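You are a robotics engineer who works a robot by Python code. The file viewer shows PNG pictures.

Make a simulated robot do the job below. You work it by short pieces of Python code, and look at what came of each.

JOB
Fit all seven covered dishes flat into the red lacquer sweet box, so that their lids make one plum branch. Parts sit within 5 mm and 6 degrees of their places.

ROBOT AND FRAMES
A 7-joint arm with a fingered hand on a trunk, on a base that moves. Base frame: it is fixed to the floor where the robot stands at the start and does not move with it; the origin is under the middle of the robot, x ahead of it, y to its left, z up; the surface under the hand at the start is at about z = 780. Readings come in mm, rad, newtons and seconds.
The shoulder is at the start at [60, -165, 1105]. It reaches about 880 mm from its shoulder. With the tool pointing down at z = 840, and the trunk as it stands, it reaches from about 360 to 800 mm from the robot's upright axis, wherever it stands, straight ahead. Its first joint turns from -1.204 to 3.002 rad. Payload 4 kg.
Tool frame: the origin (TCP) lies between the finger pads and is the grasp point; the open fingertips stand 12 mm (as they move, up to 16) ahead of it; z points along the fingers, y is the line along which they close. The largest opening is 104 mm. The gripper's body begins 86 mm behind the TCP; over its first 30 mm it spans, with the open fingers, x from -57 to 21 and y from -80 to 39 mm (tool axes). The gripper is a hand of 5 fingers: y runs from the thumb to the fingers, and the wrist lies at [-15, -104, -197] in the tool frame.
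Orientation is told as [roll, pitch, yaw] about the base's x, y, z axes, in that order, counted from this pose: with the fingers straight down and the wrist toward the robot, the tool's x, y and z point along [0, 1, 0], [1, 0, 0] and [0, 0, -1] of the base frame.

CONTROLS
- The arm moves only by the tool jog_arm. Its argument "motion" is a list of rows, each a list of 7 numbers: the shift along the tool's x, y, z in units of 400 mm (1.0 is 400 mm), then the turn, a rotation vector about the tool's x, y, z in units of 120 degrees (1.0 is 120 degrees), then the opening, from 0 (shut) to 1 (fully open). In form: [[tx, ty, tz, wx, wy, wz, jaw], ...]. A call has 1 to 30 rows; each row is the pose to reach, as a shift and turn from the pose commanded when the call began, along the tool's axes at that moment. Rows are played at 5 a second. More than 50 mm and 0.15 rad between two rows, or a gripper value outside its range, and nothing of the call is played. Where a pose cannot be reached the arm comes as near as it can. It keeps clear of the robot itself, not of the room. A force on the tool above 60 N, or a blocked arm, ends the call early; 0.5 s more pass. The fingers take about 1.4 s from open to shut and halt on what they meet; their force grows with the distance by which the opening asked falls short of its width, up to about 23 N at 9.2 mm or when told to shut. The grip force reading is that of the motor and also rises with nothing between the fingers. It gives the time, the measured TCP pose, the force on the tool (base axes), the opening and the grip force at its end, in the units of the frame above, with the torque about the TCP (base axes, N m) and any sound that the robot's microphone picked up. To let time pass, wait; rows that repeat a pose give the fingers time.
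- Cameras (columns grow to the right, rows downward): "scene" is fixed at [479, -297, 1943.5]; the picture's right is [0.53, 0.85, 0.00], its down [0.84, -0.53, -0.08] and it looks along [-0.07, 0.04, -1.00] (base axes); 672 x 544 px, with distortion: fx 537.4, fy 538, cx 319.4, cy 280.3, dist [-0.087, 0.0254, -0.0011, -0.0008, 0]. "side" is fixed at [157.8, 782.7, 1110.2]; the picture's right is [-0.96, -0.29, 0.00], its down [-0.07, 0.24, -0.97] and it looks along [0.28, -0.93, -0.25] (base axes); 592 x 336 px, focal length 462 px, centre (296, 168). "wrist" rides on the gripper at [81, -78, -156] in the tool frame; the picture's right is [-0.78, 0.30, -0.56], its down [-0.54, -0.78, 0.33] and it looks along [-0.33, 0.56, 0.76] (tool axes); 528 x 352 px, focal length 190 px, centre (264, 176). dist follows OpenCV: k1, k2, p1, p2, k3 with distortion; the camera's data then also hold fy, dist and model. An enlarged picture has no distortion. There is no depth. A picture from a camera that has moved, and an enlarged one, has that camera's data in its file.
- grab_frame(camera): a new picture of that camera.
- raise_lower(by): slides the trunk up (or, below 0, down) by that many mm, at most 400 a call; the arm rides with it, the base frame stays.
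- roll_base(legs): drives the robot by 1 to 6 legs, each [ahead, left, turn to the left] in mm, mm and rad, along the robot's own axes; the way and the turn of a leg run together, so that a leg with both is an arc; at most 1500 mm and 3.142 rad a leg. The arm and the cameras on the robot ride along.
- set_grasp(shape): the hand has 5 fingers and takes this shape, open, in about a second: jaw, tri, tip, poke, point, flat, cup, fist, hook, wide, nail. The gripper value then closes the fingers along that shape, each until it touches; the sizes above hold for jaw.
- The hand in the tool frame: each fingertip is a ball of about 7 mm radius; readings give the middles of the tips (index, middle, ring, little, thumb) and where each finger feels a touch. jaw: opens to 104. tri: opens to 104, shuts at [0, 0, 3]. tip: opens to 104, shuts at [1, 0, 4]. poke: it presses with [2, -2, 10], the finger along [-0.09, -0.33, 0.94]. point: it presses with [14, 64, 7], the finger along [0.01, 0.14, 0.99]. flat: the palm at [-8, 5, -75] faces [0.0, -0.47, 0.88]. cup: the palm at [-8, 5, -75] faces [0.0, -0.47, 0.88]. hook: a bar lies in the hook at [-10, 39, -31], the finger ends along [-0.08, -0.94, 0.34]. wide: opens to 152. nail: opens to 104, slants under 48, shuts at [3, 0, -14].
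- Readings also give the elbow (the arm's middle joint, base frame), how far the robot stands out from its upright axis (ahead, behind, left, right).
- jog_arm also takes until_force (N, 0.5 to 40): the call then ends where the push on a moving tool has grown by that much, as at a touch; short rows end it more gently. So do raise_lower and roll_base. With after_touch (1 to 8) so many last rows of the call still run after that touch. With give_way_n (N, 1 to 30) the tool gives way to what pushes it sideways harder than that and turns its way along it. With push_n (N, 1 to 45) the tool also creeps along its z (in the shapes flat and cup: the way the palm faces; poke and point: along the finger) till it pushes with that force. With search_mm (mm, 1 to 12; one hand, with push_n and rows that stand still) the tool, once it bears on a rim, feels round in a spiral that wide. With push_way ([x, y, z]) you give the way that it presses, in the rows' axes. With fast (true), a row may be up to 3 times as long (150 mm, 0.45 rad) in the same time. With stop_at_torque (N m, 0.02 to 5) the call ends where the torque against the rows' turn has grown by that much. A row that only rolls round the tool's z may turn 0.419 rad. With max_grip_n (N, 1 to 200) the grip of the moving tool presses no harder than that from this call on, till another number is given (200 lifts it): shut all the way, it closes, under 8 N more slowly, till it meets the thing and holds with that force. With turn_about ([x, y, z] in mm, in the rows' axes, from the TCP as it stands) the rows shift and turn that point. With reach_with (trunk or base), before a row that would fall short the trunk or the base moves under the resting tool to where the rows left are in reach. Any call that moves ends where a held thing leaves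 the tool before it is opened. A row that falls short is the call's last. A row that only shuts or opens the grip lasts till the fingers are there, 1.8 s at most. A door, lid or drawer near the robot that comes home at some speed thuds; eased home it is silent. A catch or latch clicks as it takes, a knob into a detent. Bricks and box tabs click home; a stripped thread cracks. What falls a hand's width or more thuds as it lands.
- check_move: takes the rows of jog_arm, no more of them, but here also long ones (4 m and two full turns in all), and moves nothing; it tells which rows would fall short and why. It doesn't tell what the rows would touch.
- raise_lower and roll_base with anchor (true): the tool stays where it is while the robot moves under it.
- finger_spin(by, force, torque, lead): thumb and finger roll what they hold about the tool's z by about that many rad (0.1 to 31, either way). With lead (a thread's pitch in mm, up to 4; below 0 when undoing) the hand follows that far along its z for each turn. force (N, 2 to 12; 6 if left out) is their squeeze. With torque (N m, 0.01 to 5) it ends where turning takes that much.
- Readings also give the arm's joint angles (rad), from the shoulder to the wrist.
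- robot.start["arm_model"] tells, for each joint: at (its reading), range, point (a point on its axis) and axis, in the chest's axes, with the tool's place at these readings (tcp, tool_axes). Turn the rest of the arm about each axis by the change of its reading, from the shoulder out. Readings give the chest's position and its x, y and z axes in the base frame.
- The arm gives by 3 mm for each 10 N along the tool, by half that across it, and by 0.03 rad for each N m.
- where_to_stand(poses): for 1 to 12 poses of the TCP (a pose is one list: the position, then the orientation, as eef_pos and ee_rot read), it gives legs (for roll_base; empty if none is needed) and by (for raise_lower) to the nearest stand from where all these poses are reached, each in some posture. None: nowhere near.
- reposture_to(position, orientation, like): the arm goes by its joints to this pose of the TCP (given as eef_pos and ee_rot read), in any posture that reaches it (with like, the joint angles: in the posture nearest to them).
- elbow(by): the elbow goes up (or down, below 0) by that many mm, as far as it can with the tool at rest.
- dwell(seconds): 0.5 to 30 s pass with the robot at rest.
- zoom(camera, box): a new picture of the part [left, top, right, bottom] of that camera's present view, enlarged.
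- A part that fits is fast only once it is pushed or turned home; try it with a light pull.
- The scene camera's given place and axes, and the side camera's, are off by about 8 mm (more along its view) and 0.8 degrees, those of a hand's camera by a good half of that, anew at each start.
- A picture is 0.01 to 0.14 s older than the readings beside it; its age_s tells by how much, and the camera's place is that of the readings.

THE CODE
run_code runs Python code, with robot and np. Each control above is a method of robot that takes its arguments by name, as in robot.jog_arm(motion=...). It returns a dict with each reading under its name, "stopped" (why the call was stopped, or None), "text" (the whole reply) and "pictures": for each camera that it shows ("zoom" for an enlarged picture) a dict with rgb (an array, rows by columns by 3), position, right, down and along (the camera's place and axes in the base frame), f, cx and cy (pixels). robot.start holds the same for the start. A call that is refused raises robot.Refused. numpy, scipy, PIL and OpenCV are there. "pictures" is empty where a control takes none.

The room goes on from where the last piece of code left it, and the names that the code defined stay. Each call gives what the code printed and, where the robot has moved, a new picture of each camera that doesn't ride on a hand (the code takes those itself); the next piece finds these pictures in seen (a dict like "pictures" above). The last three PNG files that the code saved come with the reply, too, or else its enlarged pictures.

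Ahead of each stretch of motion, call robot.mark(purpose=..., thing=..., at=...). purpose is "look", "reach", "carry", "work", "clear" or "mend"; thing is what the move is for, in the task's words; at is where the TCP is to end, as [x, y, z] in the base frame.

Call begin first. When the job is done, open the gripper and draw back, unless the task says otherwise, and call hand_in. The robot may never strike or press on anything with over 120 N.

Request:
begin()

```text
The code runs in /workdir/runs/start0.
t: 0.0
eef_pos: [505.3, -135.0, 1051.3]
ee_rot: [0.002, 0.003, -0.001]
ft_force: [0.6, 0.2, 0.2]
ft_torque: [0.03, 0.02, 0.0]
grip_width: 103.8
grasp_force: 0.0
shape: jaw
fingertips: [[5.8, 58.0, 3.9], [-10.5, 59.1, 4.8], [-27.9, 59.1, 0.6], [-42.9, 56.6, -18.9], [-0.3, -59.5, 2.5]]
joint angles: [1.637, 0.904, -1.168, 2.086, 1.232, -1.681, 1.093]
elbow: [283.0, -420.1, 1131.0]
trunk travel left (down, up): [-600.0, 310.0]
robot x, y, heading: [0.9, 0.0, -0.002]
stands out: [581.0, 240.0, 240.0, 496.0]
chest position: [2.6, -3.3, 1104.9]
chest axes: [[1.0, 0.0, -0.0024], [0.0, 1.0, 0.0027], [0.0024, -0.0027, 1.0]]
at 0 s; pictures: scene, side
```

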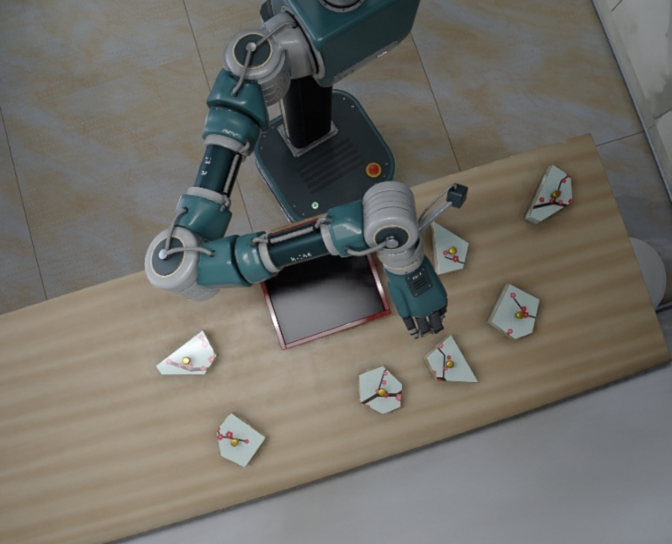

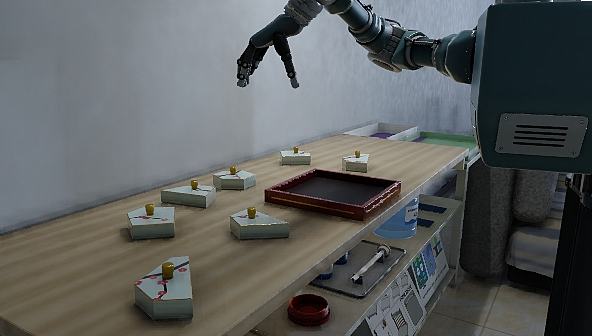

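```python
import numpy as np, cv2
from PIL import Image
print(robot.start.keys())
for k,v in robot.start['pictures'].items():
    print(k,{a:(b if a!='rgb' else b.shape) for a,b in v.items()})
print(robot.start['arm_model'])
r=robot.zoom(camera='scene',box=[240,200,410,360])
print(r['text'])
z=r['pictures']['zoom']
print({a:(b if a!='rgb' else b.shape) for a,b in z.items()})
r=robot.zoom(camera='side',box=[250,140,420,240])
r=robot.grab_frame(camera='wrist')
Image.fromarray(z['rgb']).save('a.png')
z=r['pictures']['wrist'];Image.fromarray(z['rgb']).save('b.png')
print({a:(b if a!='rgb' else b.shape) for a,b in z.items()})
```

```text
dict_keys(['stopped', 'text', 't', 'eef_pos', 'ee_rot', 'ft_force', 'ft_torque', 'grip_width', 'grasp_force', 'shape', 'fingertips', 'joint angles', 'elbow', 'trunk travel left (down, up)', 'robot x, y, heading', 'stands out', 'chest position', 'chest axes', 'pictures', 'arm_model'])
scene {'position': array([ 479. , -297. , 1943.5]), 'right': array([0.5316, 0.847 , 0.    ]), 'down': array([ 0.844 , -0.5297, -0.0839]), 'along': array([-0.0711,  0.0446, -0.9965]), 'f': 537.4, 'cx': 319.4, 'cy': 280.3, 'fy': 538.0, 'dist': array([-0.087 ,  0.0254, -0.0011, -0.0008,  0.    ]), 'model': 'radial', 'age_s': 0.115, 'rgb': (544, 672, 3)}
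wrist {'position': array([ 427.7,  -53.4, 1204.5]), 'right': array([ 0.2964, -0.7771,  0.5552]), 'down': array([-0.7778, -0.5338, -0.3319]), 'along': array([ 0.5543, -0.3334, -0.7626]), 'f': 189.9, 'cx': 264.0, 'cy': 176.0, 'age_s': 0.049, 'rgb': (352, 528, 3)}
side {'position': array([ 157.8,  782.7, 1110.2]), 'right': array([-0.9558, -0.294 ,  0.    ]), 'down': array([-0.0724,  0.2352, -0.9693]), 'along': array([ 0.285 , -0.9264, -0.2461]), 'f': 461.6, 'cx': 296.0, 'cy': 168.0, 'age_s': 0.074, 'rgb': (336, 592, 3)}
{'at': [1.63764, 0.90321, -1.16745, 2.08637, 1.2329, -1.6811, 1.09258], 'range': [[-1.15192, 2.96706], [-0.40143, 2.56563], [-2.56563, 2.56563], [0.03491, 2.51327], [-2.86234, 2.86234], [-2.00713, 2.00713], [-3.00197, 3.00197]], 'point': [[57.4, -92.0, 0.3], [57.4, -162.0, 0.5], [120.4, -242.1, 5.1], [281.2, -417.5, 24.6], [329.4, -335.1, 66.6], [394.4, -142.8, 145.1], [427.7, -143.0, 101.3]], 'axis': [[0.0, -1.0, 0.0027], [0.0692, -0.0027, -0.9976], [0.6176, -0.7852, 0.045], [-0.3711, -0.2405, 0.8969], [0.2988, 0.8836, 0.3605], [0.7065, -0.4588, 0.5389], [0.6048, -0.0041, -0.7964]], 'slides': [False, False, False, False, False, False, False], 'tcp': [499.6, -128.8, -51.8], 'tool_axes': [[0.0012, 1.0, -0.0043], [1.0, -0.0012, 0.0038], [0.0038, -0.0043, -1.0]]}
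3.39 times; it has an f, cx and cy of its own
{'position': array([ 479. , -297. , 1943.5]), 'right': array([0.5316, 0.847 , 0.    ]), 'down': array([ 0.844 , -0.5297, -0.0839]), 'along': array([-0.0711,  0.0446, -0.9965]), 'f': 1821.0, 'cx': 316.7, 'cy': 272.8, 'age_s': 0.115, 'rgb': (544, 672, 3)}
{'position': array([ 427.7,  -53.4, 1204.5]), 'right': array([ 0.2964, -0.7771,  0.5552]), 'down': array([-0.7778, -0.5338, -0.3319]), 'along': array([ 0.5543, -0.3334, -0.7626]), 'f': 189.9, 'cx': 264.0, 'cy': 176.0, 'age_s': 0.049, 'rgb': (352, 528, 3)}
at 0 s; pictures: a.png, b.png
```

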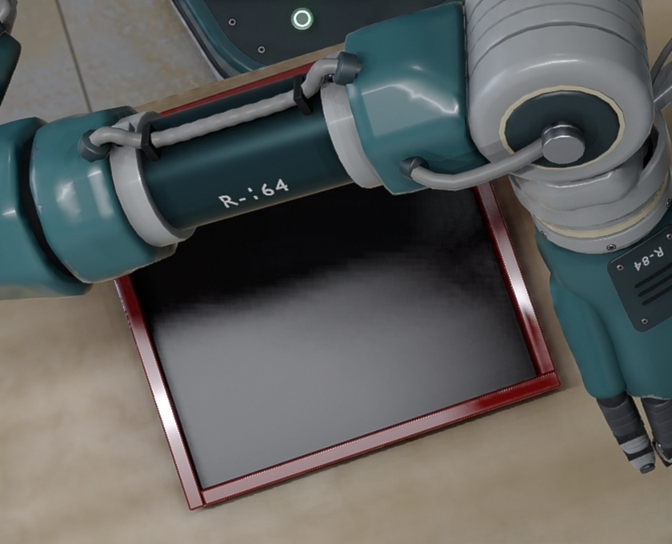

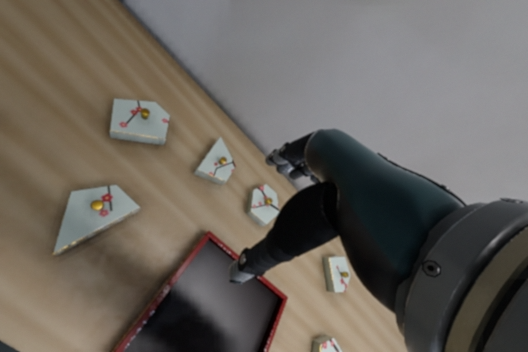

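```python
cent={'A':(187,355),'B':(240,440),'C':(381,390),'D':(451,360),'E':(449,248),'F':(516,311),'G':(550,194)}
Z={}
for k,(u,v) in cent.items():
    r=robot.zoom(camera='scene',box=[u-52,v-42,u+52,v+42])
    Z[k]=r['pictures']['zoom']
    print(k,r['text'],{a:(b if a!='rgb' else b.shape) for a,b in Z[k].items()})
im=np.vstack([np.hstack([Z['A']['rgb'],Z['B']['rgb']]),np.hstack([Z['C']['rgb'],Z['D']['rgb']])])
Image.fromarray(im).save('a.png')
im=np.vstack([np.hstack([Z['E']['rgb'],Z['F']['rgb']]),np.hstack([Z['G']['rgb'],Z['G']['rgb']*0])])
Image.fromarray(im).save('b.png')
```

```text
A 6.32 times; it has an f, cx and cy of its own {'position': array([ 479. , -297. , 1943.5]), 'right': array([0.5316, 0.847 , 0.    ]), 'down': array([ 0.844 , -0.5297, -0.0839]), 'along': array([-0.0711,  0.0446, -0.9965]), 'f': 3395.0, 'cx': 1180.7, 'cy': -205.3, 'age_s': 0.115, 'rgb': (544, 672, 3)}
B 6.25 times; it has an f, cx and cy of its own {'position': array([ 479. , -297. , 1943.5]), 'right': array([0.5316, 0.847 , 0.    ]), 'down': array([ 0.844 , -0.5297, -0.0839]), 'along': array([-0.0711,  0.0446, -0.9965]), 'f': 3361.3, 'cx': 839.9, 'cy': -739.2, 'age_s': 0.115, 'rgb': (544, 672, 3)}
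C 6.35 times; it has an f, cx and cy of its own {'position': array([ 479. , -297. , 1943.5]), 'right': array([0.5316, 0.847 , 0.    ]), 'down': array([ 0.844 , -0.5297, -0.0839]), 'along': array([-0.0711,  0.0446, -0.9965]), 'f': 3413.9, 'cx': -59.9, 'cy': -430.5, 'age_s': 0.115, 'rgb': (544, 672, 3)}
D 6.30 times; it has an f, cx and cy of its own {'position': array([ 479. , -297. , 1943.5]), 'right': array([0.5316, 0.847 , 0.    ]), 'down': array([ 0.844 , -0.5297, -0.0839]), 'along': array([-0.0711,  0.0446, -0.9965]), 'f': 3383.6, 'cx': -502.7, 'cy': -236.0, 'age_s': 0.115, 'rgb': (544, 672, 3)}
E 6.34 times; it has an f, cx and cy of its own {'position': array([ 479. , -297. , 1943.5]), 'right': array([0.5316, 0.847 , 0.    ]), 'down': array([ 0.844 , -0.5297, -0.0839]), 'along': array([-0.0711,  0.0446, -0.9965]), 'f': 3406.5, 'cx': -493.1, 'cy': 478.5, 'age_s': 0.115, 'rgb': (544, 672, 3)}
F 6.20 times; it has an f, cx and cy of its own {'position': array([ 479. , -297. , 1943.5]), 'right': array([0.5316, 0.847 , 0.    ]), 'down': array([ 0.844 , -0.5297, -0.0839]), 'along': array([-0.0711,  0.0446, -0.9965]), 'f': 3333.4, 'cx': -903.3, 'cy': 76.7, 'age_s': 0.115, 'rgb': (544, 672, 3)}
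G 6.09 times; it has an f, cx and cy of its own {'position': array([ 479. , -297. , 1943.5]), 'right': array([0.5316, 0.847 , 0.    ]), 'down': array([ 0.844 , -0.5297, -0.0839]), 'along': array([-0.0711,  0.0446, -0.9965]), 'f': 3273.9, 'cx': -1100.1, 'cy': 808.5, 'age_s': 0.115, 'rgb': (544, 672, 3)}
at 0 s; pictures: a.png, b.png
```

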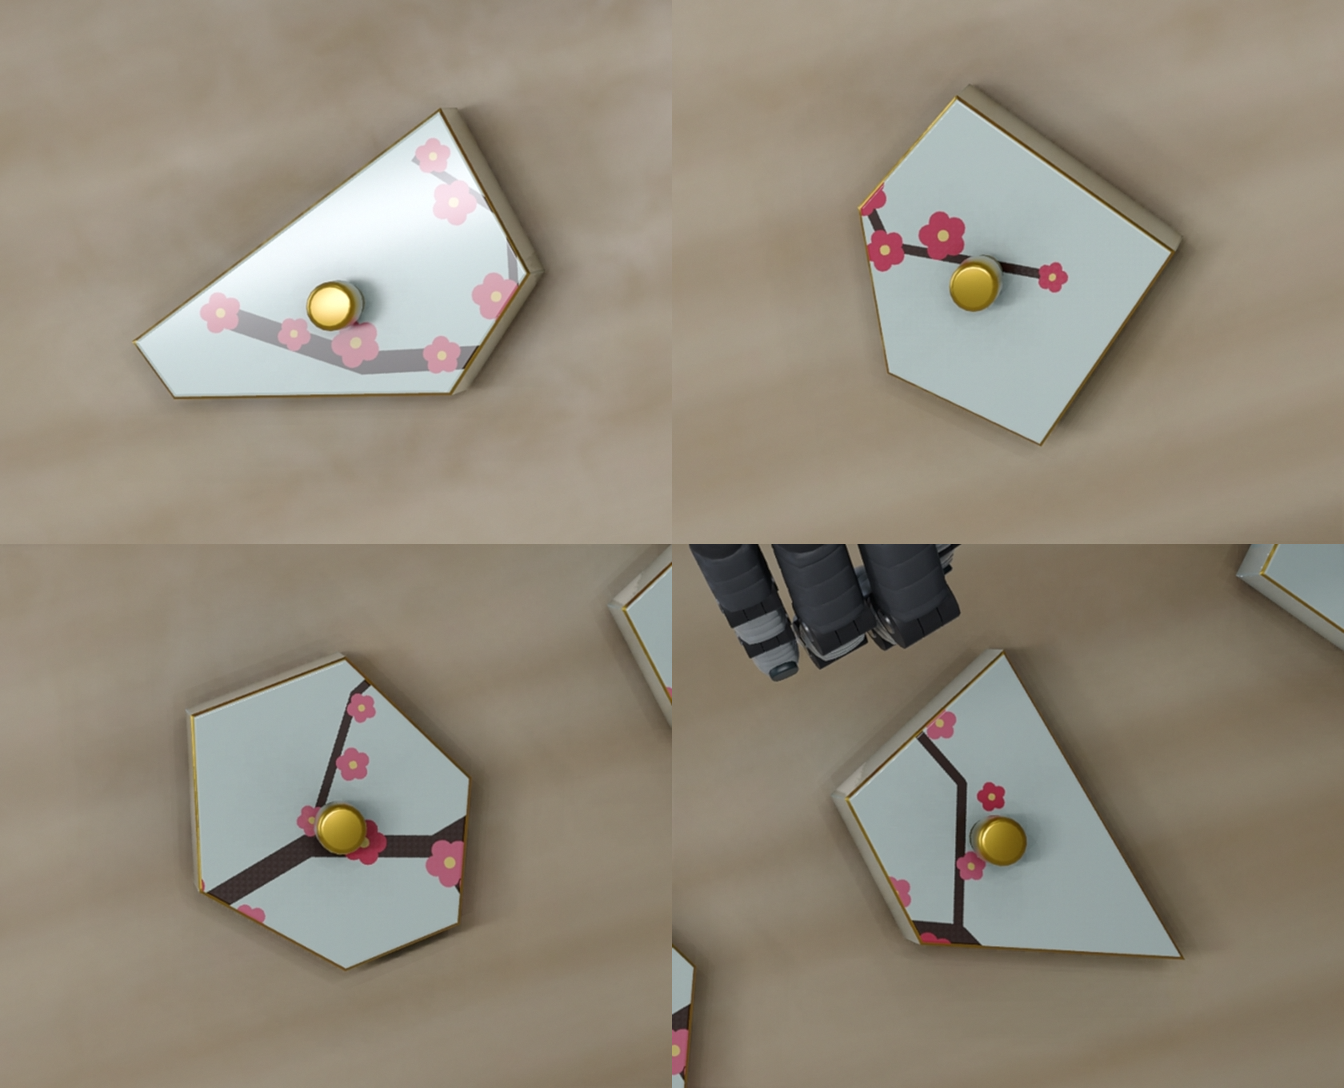

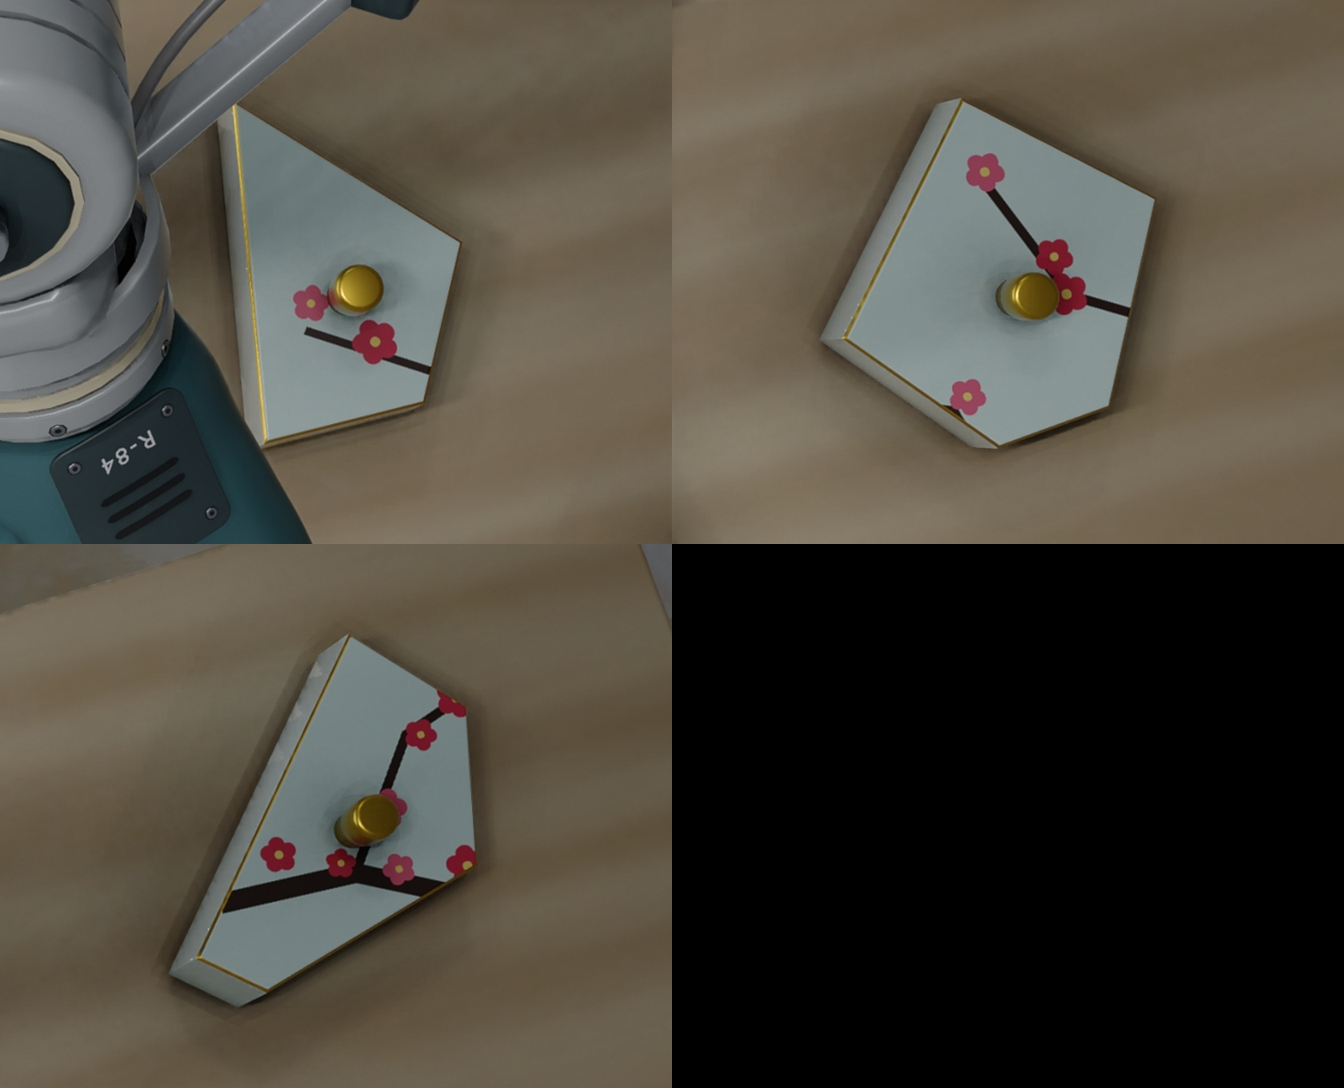

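```python
S={}
boxes={'G':[115,250,215,325],'F':[105,190,205,246],'E':[210,192,310,248],'D':[140,170,240,226],'C':[190,152,290,208],'B':[250,130,350,186],'A':[310,130,410,186],'box':[255,150,415,240]}
for k,b in boxes.items():
    r=robot.zoom(camera='side',box=b)
    S[k]=r['pictures']['zoom']
    print(k,r['text'],S[k]['rgb'].shape)
im=np.vstack([np.hstack([S['G']['rgb'],S['F']['rgb']]),np.hstack([S['E']['rgb'],S['D']['rgb']])])
Image.fromarray(im).save('a.png')
im=np.vstack([np.hstack([S['C']['rgb'],S['B']['rgb']]),np.hstack([S['A']['rgb'],S['box']['rgb']])])
Image.fromarray(im).save('b.png')
```

```text
G 4.48 times; it has an f, cx and cy of its own (336, 592, 3)
F 5.92 times; it has an f, cx and cy of its own (336, 592, 3)
E 5.92 times; it has an f, cx and cy of its own (336, 592, 3)
D 5.92 times; it has an f, cx and cy of its own (336, 592, 3)
C 5.92 times; it has an f, cx and cy of its own (336, 592, 3)
B 5.92 times; it has an f, cx and cy of its own (336, 592, 3)
A 5.92 times; it has an f, cx and cy of its own (336, 592, 3)
box 3.70 times; it has an f, cx and cy of its own (336, 592, 3)
at 0 s; pictures: a.png, b.png
```

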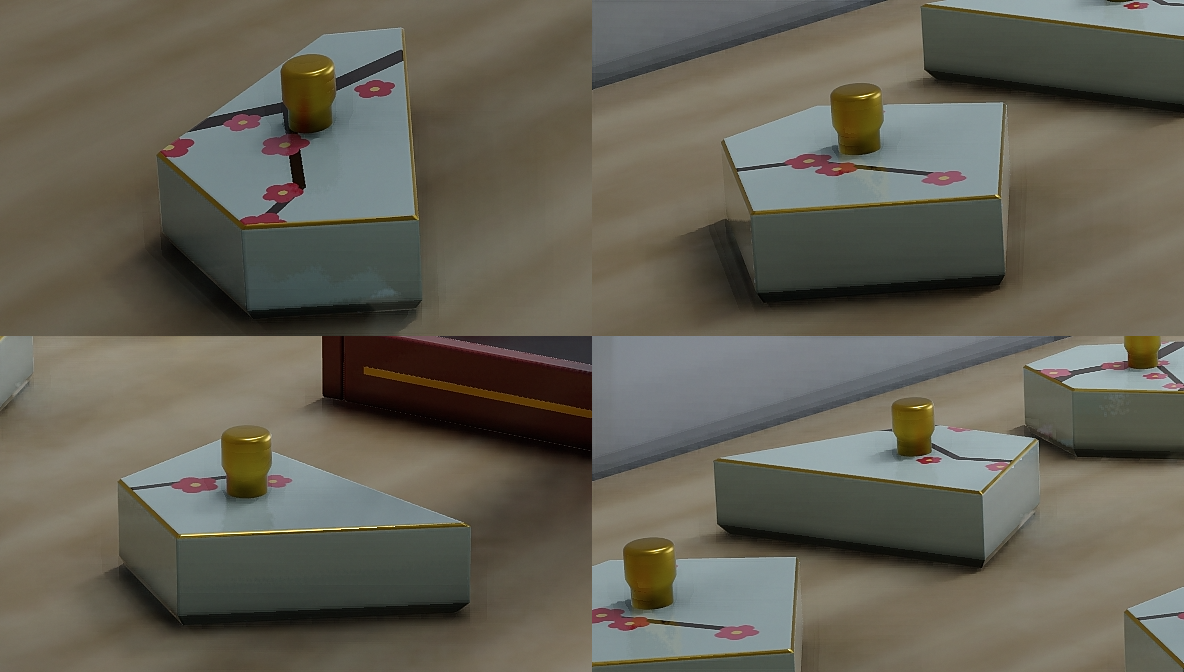

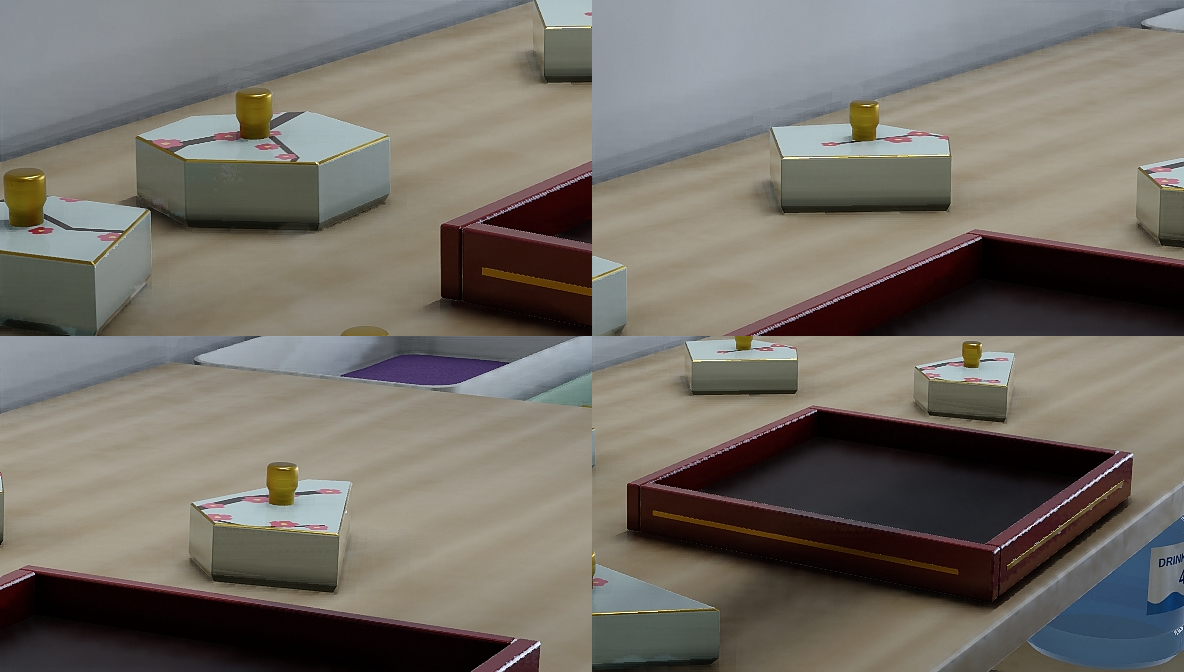

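```python
def ray(c,uv):
    uv=np.atleast_2d(np.array(uv,float))
    x=(uv[:,0]-c['cx'])/c['f']; y=(uv[:,1]-c['cy'])/c.get('fy',c['f'])
    if 'dist' in c:
        p=cv2.undistortPoints(np.c_[x,y].reshape(-1,1,2),np.eye(3),np.array(c['dist'])).reshape(-1,2); x,y=p[:,0],p[:,1]
    return x[:,None]*c['right']+y[:,None]*c['down']+c['along']
def onz(c,uv,z):
    d=ray(c,uv); t=(z-c['position'][2])/d[:,2]
    return c['position']+t[:,None]*d
def proj(c,P):
    P=np.atleast_2d(P)-c['position']
    R=np.array([c['right'],c['down'],c['along']])
    q=P@np.linalg.inv(R)
    x=q[:,0]/q[:,2];y=q[:,1]/q[:,2]
    if 'dist' in c:
        k1,k2,p1,p2,k3=c['dist'];r2=x*x+y*y;s=1+k1*r2+k2*r2*r2+k3*r2**3
        x,y=x*s+2*p1*x*y+p2*(r2+2*x*x),y*s+p1*(r2+2*y*y)+2*p2*x*y
    return np.c_[c['cx']+c['f']*x,c['cy']+c.get('fy',c['f'])*y]
def tri(obs):
    A=np.zeros((3,3));b=np.zeros(3);L=[]
    for c,uv in obs:
        d=ray(c,uv)[0];d/=np.linalg.norm(d);M=np.eye(3)-np.outer(d,d);A+=M;b+=M@c['position'];L.append((M,c['position']))
    p=np.linalg.solve(A,b)
    return p,[np.linalg.norm(M@(p-o)) for M,o in L]
cor={'A':[(135,342),(441,109),(529,273),(453,394),(174,398)],
'B':[(957-672,96),(1173-672,251),(1041-672,445),(888-672,373),(859-672,209)],
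'C':[(192,715-544),(346,658-544),(470,777-544),(459,924-544),(346,969-544),(200,890-544)],
'D':[(1004-672,650-544),(1184-672,959-544),(920-672,943-544),(847-672,798-544)],
'E':[(234,104),(462,241),(424,403),(264,444)],
'F':[(962-672,99),(1155-672,199),(1110-672,406),(999-672,447),(845-672,339)],
'G':[(349,635-544),(466,705-544),(477,868-544),(268,992-544),(198,957-544)]}
knob={'A':(331,306),'B':(974-672,286),'C':(341,829-544),'D':(1001-672,841-544),'E':(359,287),'F':(1036-672,296),'G':(376,817-544)}
sk={'G':(308,63),'F':(857-592,90),'E':(247,432-336),'D':(913-592,402-336),'C':(254,92),'B':(865-592,103),'A':(283,466-336)}
np.set_printoptions(precision=1,suppress=True,linewidth=150)
for k in knob:
    print(k,tri([(Z[k],knob[k]),(S[k],sk[k])]))
print(tri([(Z['G'],cor['G'][0]),(S['G'],(417,217))]))
print(tri([(Z['G'],cor['G'][1]),(S['G'],(243,226))]))
print(tri([(Z['G'],cor['G'][2]),(S['G'],(158,153))]))
print(tri([(Z['E'],cor['E'][0]),(S['E'],(470,524-336))]))
print(tri([(Z['E'],cor['E'][1]),(S['E'],(178,537-336))]))
print(tri([(Z['B'],cor['B'][0]),(S['B'],(951-592,155))]))
print(tri([(Z['B'],cor['B'][1]),(S['B'],(782-592,157))]))
```

```text
A (array([ 386.6, -574.9,  814.3]), [np.float64(6.3196568188513105), np.float64(6.3196568188512785)])
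B (array([ 583.6, -577.5,  816.7]), [np.float64(7.364744078248), np.float64(7.36474407824777)])
C (array([ 657.3, -263.6,  822.3]), [np.float64(8.155765324962925), np.float64(8.155765324963166)])
D (array([ 684.6, -113.3,  825.1]), [np.float64(8.374622012815584), np.float64(8.374622012815612)])
E (array([487.5,  22.7, 824.6]), [np.float64(8.365924223372966), np.float64(8.36592422337288)])
F (array([679. ,  67.6, 827.3]), [np.float64(8.766374967162452), np.float64(8.766374967162387)])
G (array([506. , 280.6, 827.7]), [np.float64(8.803759880924265), np.float64(8.803759880924327)])
(array([447.1, 320.8, 807. ]), [np.float64(8.786609903018272), np.float64(8.786609903018316)])
(array([490.4, 340.5, 808. ]), [np.float64(8.616964097297616), np.float64(8.616964097297654)])
(array([540.6, 310.4, 807.4]), [np.float64(9.060257617864249), np.float64(9.060257617864387)])
(array([412.2,  27.8, 803.4]), [np.float64(9.027949749866792), np.float64(9.027949749866712)])
(array([493. ,  66.2, 804.8]), [np.float64(8.595774587781031), np.float64(8.59577458778112)])
(array([ 529.5, -554.6,  796.6]), [np.float64(7.119356717735485), np.float64(7.119356717735557)])
(array([ 610.9, -520. ,  798.1]), [np.float64(7.454445420171522), np.float64(7.454445420171877)])
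at 0 s; pictures: none, as the robot has not moved
```

```python
from scipy.ndimage import map_coordinates, gaussian_filter
def goldness(rgb):
    f=rgb.astype(float)
    return ((f[...,0]+f[...,1])/2-f[...,2])/(f.sum(2)/3+25)
def refine(c,pts,w=6,skip=None):
    g=gaussian_filter(goldness(c['rgb']),0.7)
    pts=np.array(pts,float);n=len(pts);lines=[];res=[]
    for i in range(n):
        a,b=pts[i],pts[(i+1)%n];d=(b-a)/np.linalg.norm(b-a);nn=np.array([-d[1],d[0]])
        ts=np.linspace(.08,.92,60);ss=np.arange(-w,w+.01,.25);Q=[]
        for t in ts:
            p=a+t*(b-a);P=p+ss[:,None]*nn
            v=map_coordinates(g,[P[:,1],P[:,0]],order=1)
            j=v.argmax()
            if 2<j<len(ss)-3: Q.append(P[j])
        Q=np.array(Q);m=np.ones(len(Q),bool)
        for it in range(6):
            mu=Q[m].mean(0);u=np.linalg.svd(Q[m]-mu)[2];e=(Q-mu)@u[1];m=np.abs(e)<max(.5,1.5*e[m].std())
        lines.append((u[1],u[1]@mu));res.append((int(m.sum()),round(float(e[m].std()),2)))
    out=[np.linalg.solve(np.array([lines[i-1][0],lines[i][0]]),[lines[i-1][1],lines[i][1]]) for i in range(n)]
    return np.array(out),res
cr={}
for k in cor:
    cr[k],res=refine(Z[k],cor[k]);print(k,res,(cr[k]-cor[k]).round(1).tolist())
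def desc(P):
    n=len(P);e=np.roll(P,-1,0)-P;L=np.linalg.norm(e,axis=1);a=np.arctan2(e[:,1],e[:,0])
    ang=180-np.abs(np.degrees((a-np.roll(a,1)+np.pi)%(2*np.pi)-np.pi))
    return L,ang
for k in cor:
    P=onz(Z[k],cr[k],806)[:,:2];L,a=desc(P);print(k,'L',L,'ang',a, 'area',cv2.contourArea(P.astype(np.float32)))
zb=robot.zoom(camera='scene',box=[240,200,410,360])['pictures']['zoom']
print(onz(zb,[(204,490),(538,375),(130,275),(475,185),(190,509),(560,384)],808))
```

```text
A [(60, 0.15), (59, 0.2), (55, 0.21), (59, 0.23), (60, 0.15)] [[-2.5, -0.6], [-1.7, -0.4], [-0.8, 0.1], [-3.2, -0.2], [-0.4, -0.2]]
B [(60, 0.13), (59, 0.17), (60, 0.21), (54, 0.22), (59, 0.23)] [[-1.1, 0.1], [0.4, 0.6], [-0.8, 0.7], [-0.6, -0.3], [-0.6, -1.5]]
C [(60, 0.21), (57, 0.14), (40, 0.28), (59, 0.24), (53, 0.21), (60, 0.24)] [[-0.4, 0.6], [-0.7, -0.6], [0.3, 0.5], [-0.6, 0.1], [-0.9, 1.2], [-0.3, 0.3]]
D [(60, 0.17), (49, 0.23), (59, 0.21), (60, 0.16)] [[-0.2, 1.0], [-0.1, -0.5], [1.6, 0.4], [-1.0, 0.6]]
E [(60, 0.18), (57, 0.22), (60, 0.2), (60, 0.24)] [[-0.3, -3.3], [-0.2, 0.1], [0.1, -0.7], [0.7, -1.6]]
F [(60, 0.2), (56, 0.25), (60, 0.2), (56, 0.22), (60, 0.19)] [[0.8, -0.8], [2.1, -0.8], [-0.2, 1.1], [0.6, 0.2], [-1.0, -1.0]]
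G [(25, 0.54), (21, 0.27), (50, 0.2), (60, 0.2), (59, 0.2)] [[2.5, -4.6], [3.1, 6.4], [0.9, -3.2], [-0.3, -0.8], [-0.5, 0.5]]
A L [126.4  62.4  47.1  91.5  23.3] ang [ 90.2  81.8 118.1 123.4 126.5] area 7073.010523770936
B L [88.7 76.2 55.9 54.5 48.3] ang [ 96.4  90.1  99.9 125.9 127.7] area 6954.141331957653
C L [54.2 56.5 47.7 40.1 54.  56.7] ang [108.1 115.7 128.4 117.2 129.8 120.8] area 6820.145820125472
D L [116.8  87.1  53.5  72.6] ang [ 77.2  57.2 120.3 105.4] area 6148.28109953925
E L [ 89.9  56.4  55.5 116.4] ang [ 53.7 107.9 118.5  80. ] area 5589.784534709819
F L [73.8 73.4 40.2 63.6 92.3] ang [ 90.  103.  124.3 124.8  97.8] area 7852.398833189858
G L [ 50.1  55.3  88.3  27.1 131.6] ang [ 80.6 126.8 119.9 122.9  89.9] area 7036.799682207406
[[ 475.2 -377.1  808. ]
 [ 525.4 -163.4  808. ]
 [ 337.1 -345.9  808. ]
 [ 404.  -132.5  808. ]
 [ 480.6 -390.6  808. ]
 [ 537.3 -154.8  808. ]]
at 0 s; pictures: 020_zoom.png
```

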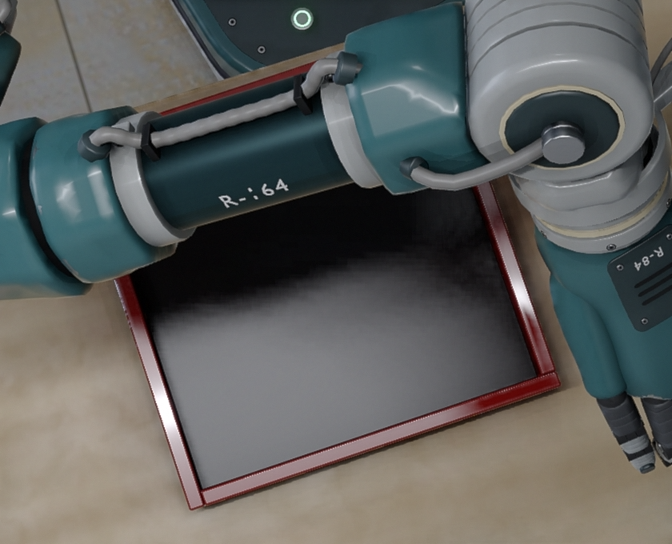

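```python
def ov(c,pts,col=(0,0,255),s=2):
    im=cv2.resize(c['rgb'],None,fx=s,fy=s,interpolation=cv2.INTER_CUBIC)
    for p in pts: cv2.circle(im,(int(round((p[0]+.5)*s-.5)),int(round((p[1]+.5)*s-.5))),3,col,1)
    return im
Image.fromarray(ov(Z['G'],cr['G'])).save('a.png')
Image.fromarray(ov(Z['C'],cr['C'])).save('b.png')
```

```text
at 0 s; pictures: a.png, b.png
```

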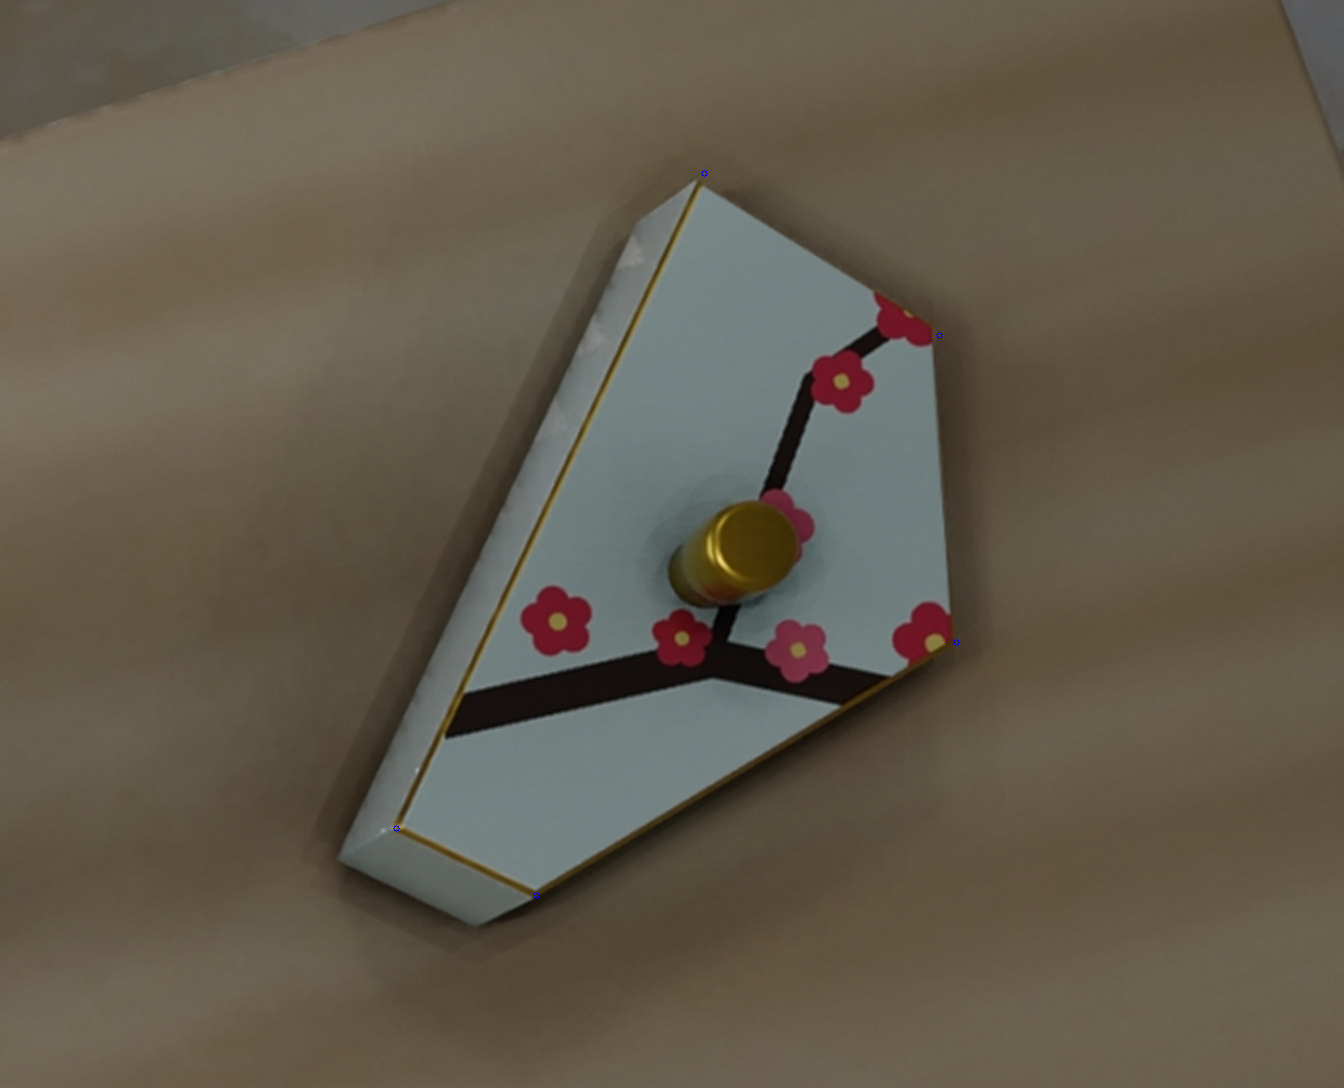

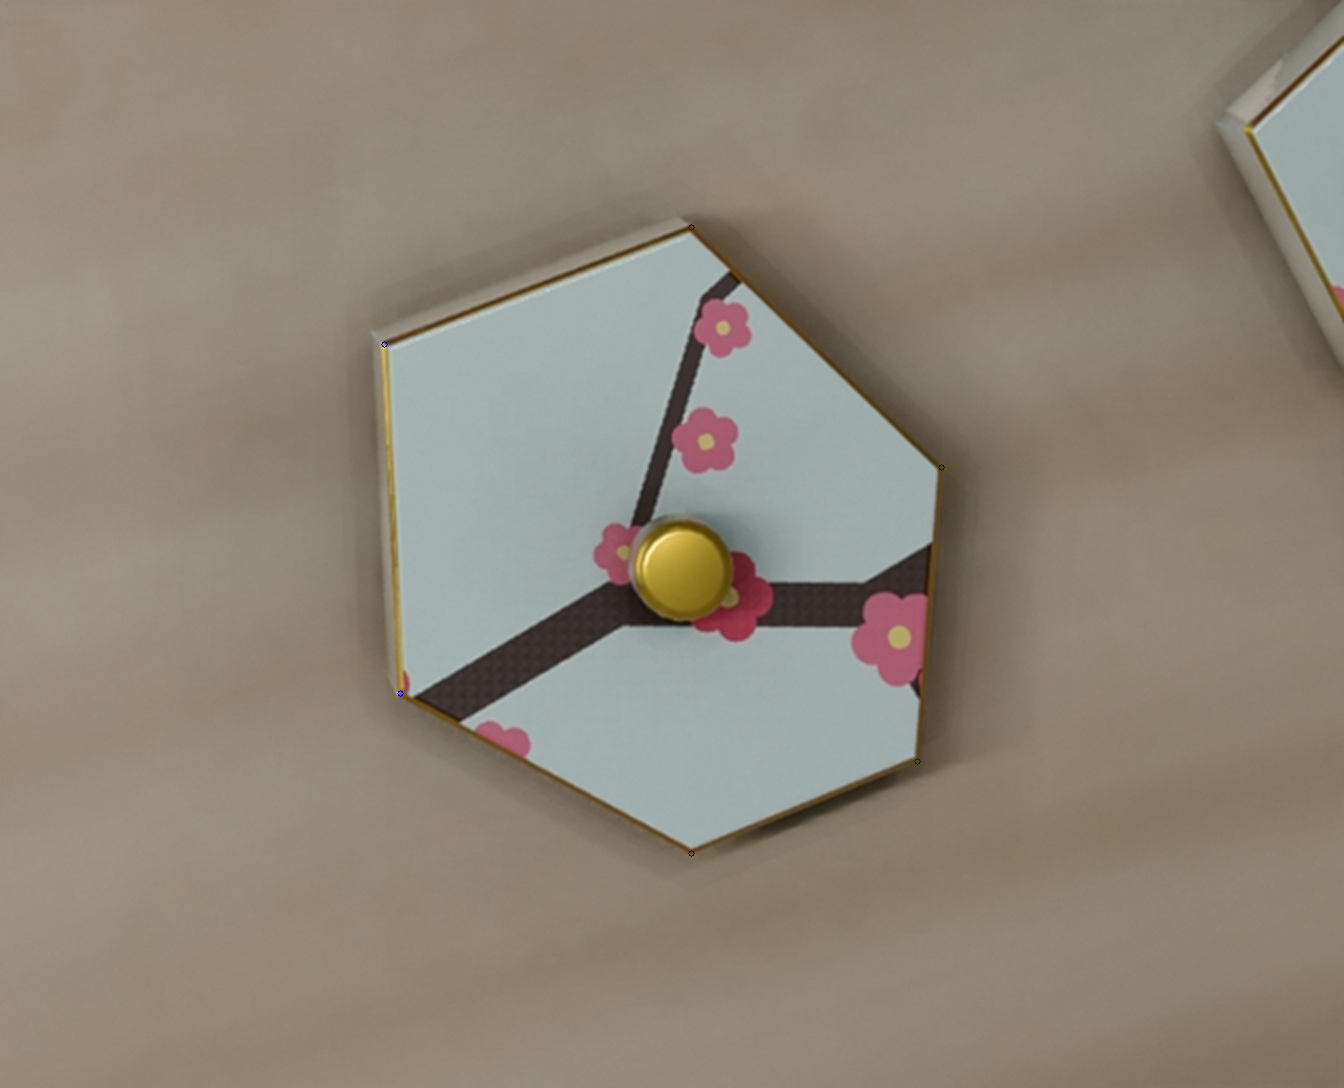

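```python
W={}
wb={'F':[95,85,185,155],'E':[40,175,160,262],'D':[170,130,260,190],'C':[220,175,310,235],'box':[100,220,300,352],'B':[295,245,385,305]}
for k,b in wb.items():
    W[k]=robot.zoom(camera='wrist',box=b)['pictures']['zoom']
    print(k,W[k]['rgb'].shape,W[k]['f'],W[k]['position'])
im=np.vstack([np.hstack([W['F']['rgb'],W['E']['rgb']]),np.hstack([W['D']['rgb'],W['C']['rgb']]),np.hstack([W['box']['rgb'],W['B']['rgb']])])
Image.fromarray(im).save('a.png')
hs=robot.zoom(camera='side',box=[220,40,320,96])['pictures']['zoom']
hz=robot.zoom(camera='scene',box=[375,270,479,354])['pictures']['zoom']
def Rbase(rot):
    from scipy.spatial.transform import Rotation as Ro
    return Ro.from_euler('xyz',rot).as_matrix()@np.array([[0,1,0],[1,0,0],[0,0,-1]],float).T
R0=Rbase(robot.start['ee_rot']);p0=np.array(robot.start['eef_pos'])
tips=p0+np.array(robot.start['fingertips'])@R0.T
print(tips)
Image.fromarray(ov(hs,proj(hs,tips),(255,0,0))).save('b.png')
Image.fromarray(ov(hz,proj(hz,tips),(255,0,0))).save('c.png')
```

```text
F (352, 528, 3) 955.0 [ 427.7  -53.4 1204.5]
E (352, 528, 3) 768.4 [ 427.7  -53.4 1204.5]
D (352, 528, 3) 1114.2 [ 427.7  -53.4 1204.5]
C (352, 528, 3) 1114.2 [ 427.7  -53.4 1204.5]
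box (352, 528, 3) 501.4 [ 427.7  -53.4 1204.5]
B (352, 528, 3) 1114.2 [ 427.7  -53.4 1204.5]
[[ 563.3 -129.3 1047.2]
 [ 564.4 -145.5 1046.3]
 [ 564.4 -163.  1050.5]
 [ 561.9 -178.  1069.9]
 [ 445.8 -135.2 1049. ]]
at 0 s; pictures: a.png, b.png, c.png
```

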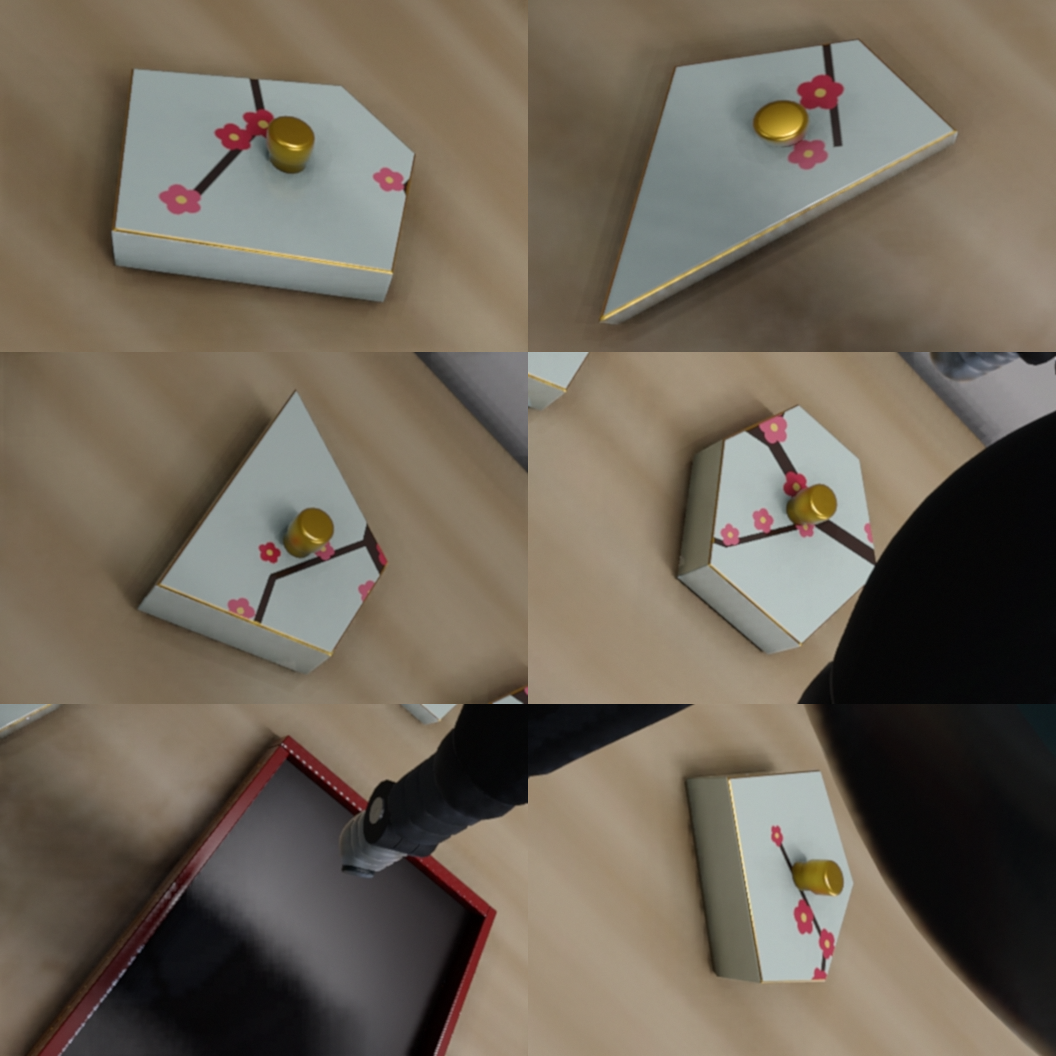

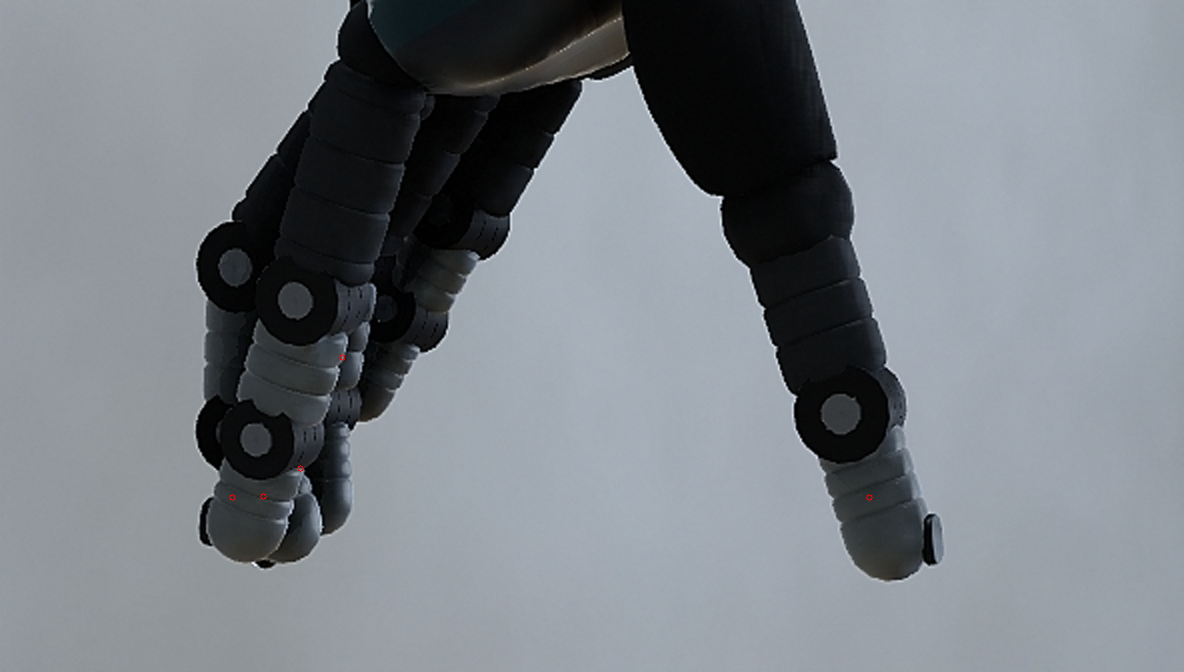

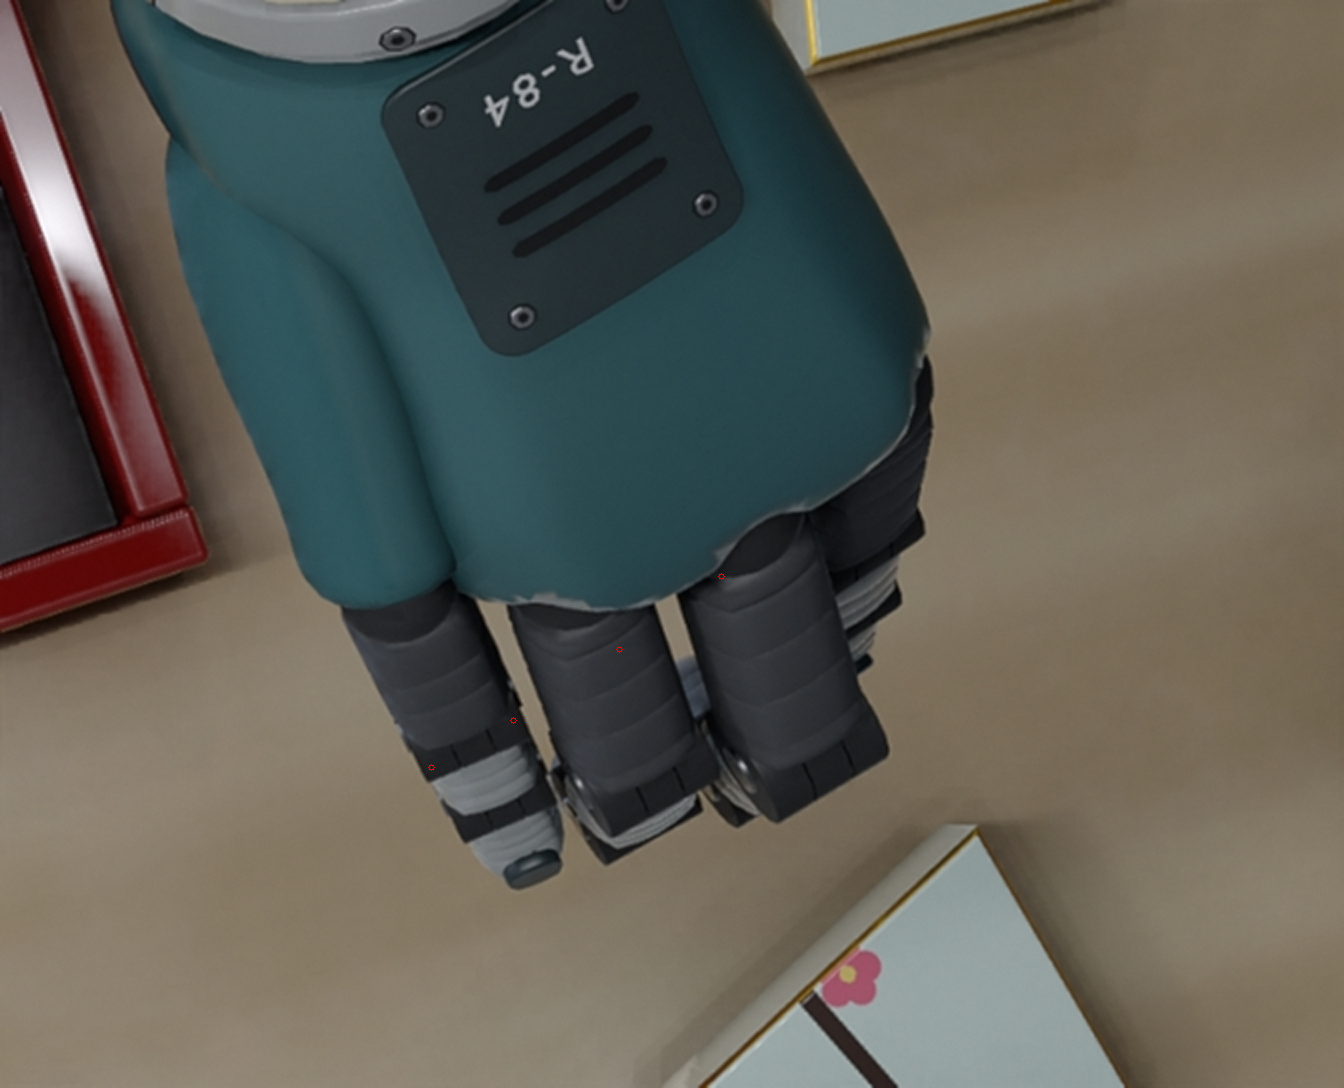

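```python
wt=robot.zoom(camera='wrist',box=[205,235,295,295])['pictures']['zoom']
wi=robot.zoom(camera='wrist',box=[245,130,335,190])['pictures']['zoom']
Image.fromarray(ov(wt,proj(wt,tips),(255,0,0))).save('a.png')
Image.fromarray(ov(wi,proj(wi,tips),(255,0,0))).save('b.png')
print(proj(wt,tips)*2,proj(wi,tips)*2, wt['f'],wi['f'],np.linalg.norm(tips-wt['position'],axis=1))
```

```text
[[ 811.8 -821.3]
 [ 930.5 -737.3]
 [1081.4 -660. ]
 [1323.4 -623. ]
 [ 443.7  468.7]] [[ 342.6  410.7]
 [ 461.3  494.7]
 [ 612.2  572. ]
 [ 854.2  609. ]
 [ -25.5 1700.7]] 1114.2 1114.2 [221.1 228.5 233.3 227.2 176.7]
at 0 s; pictures: a.png, b.png
```

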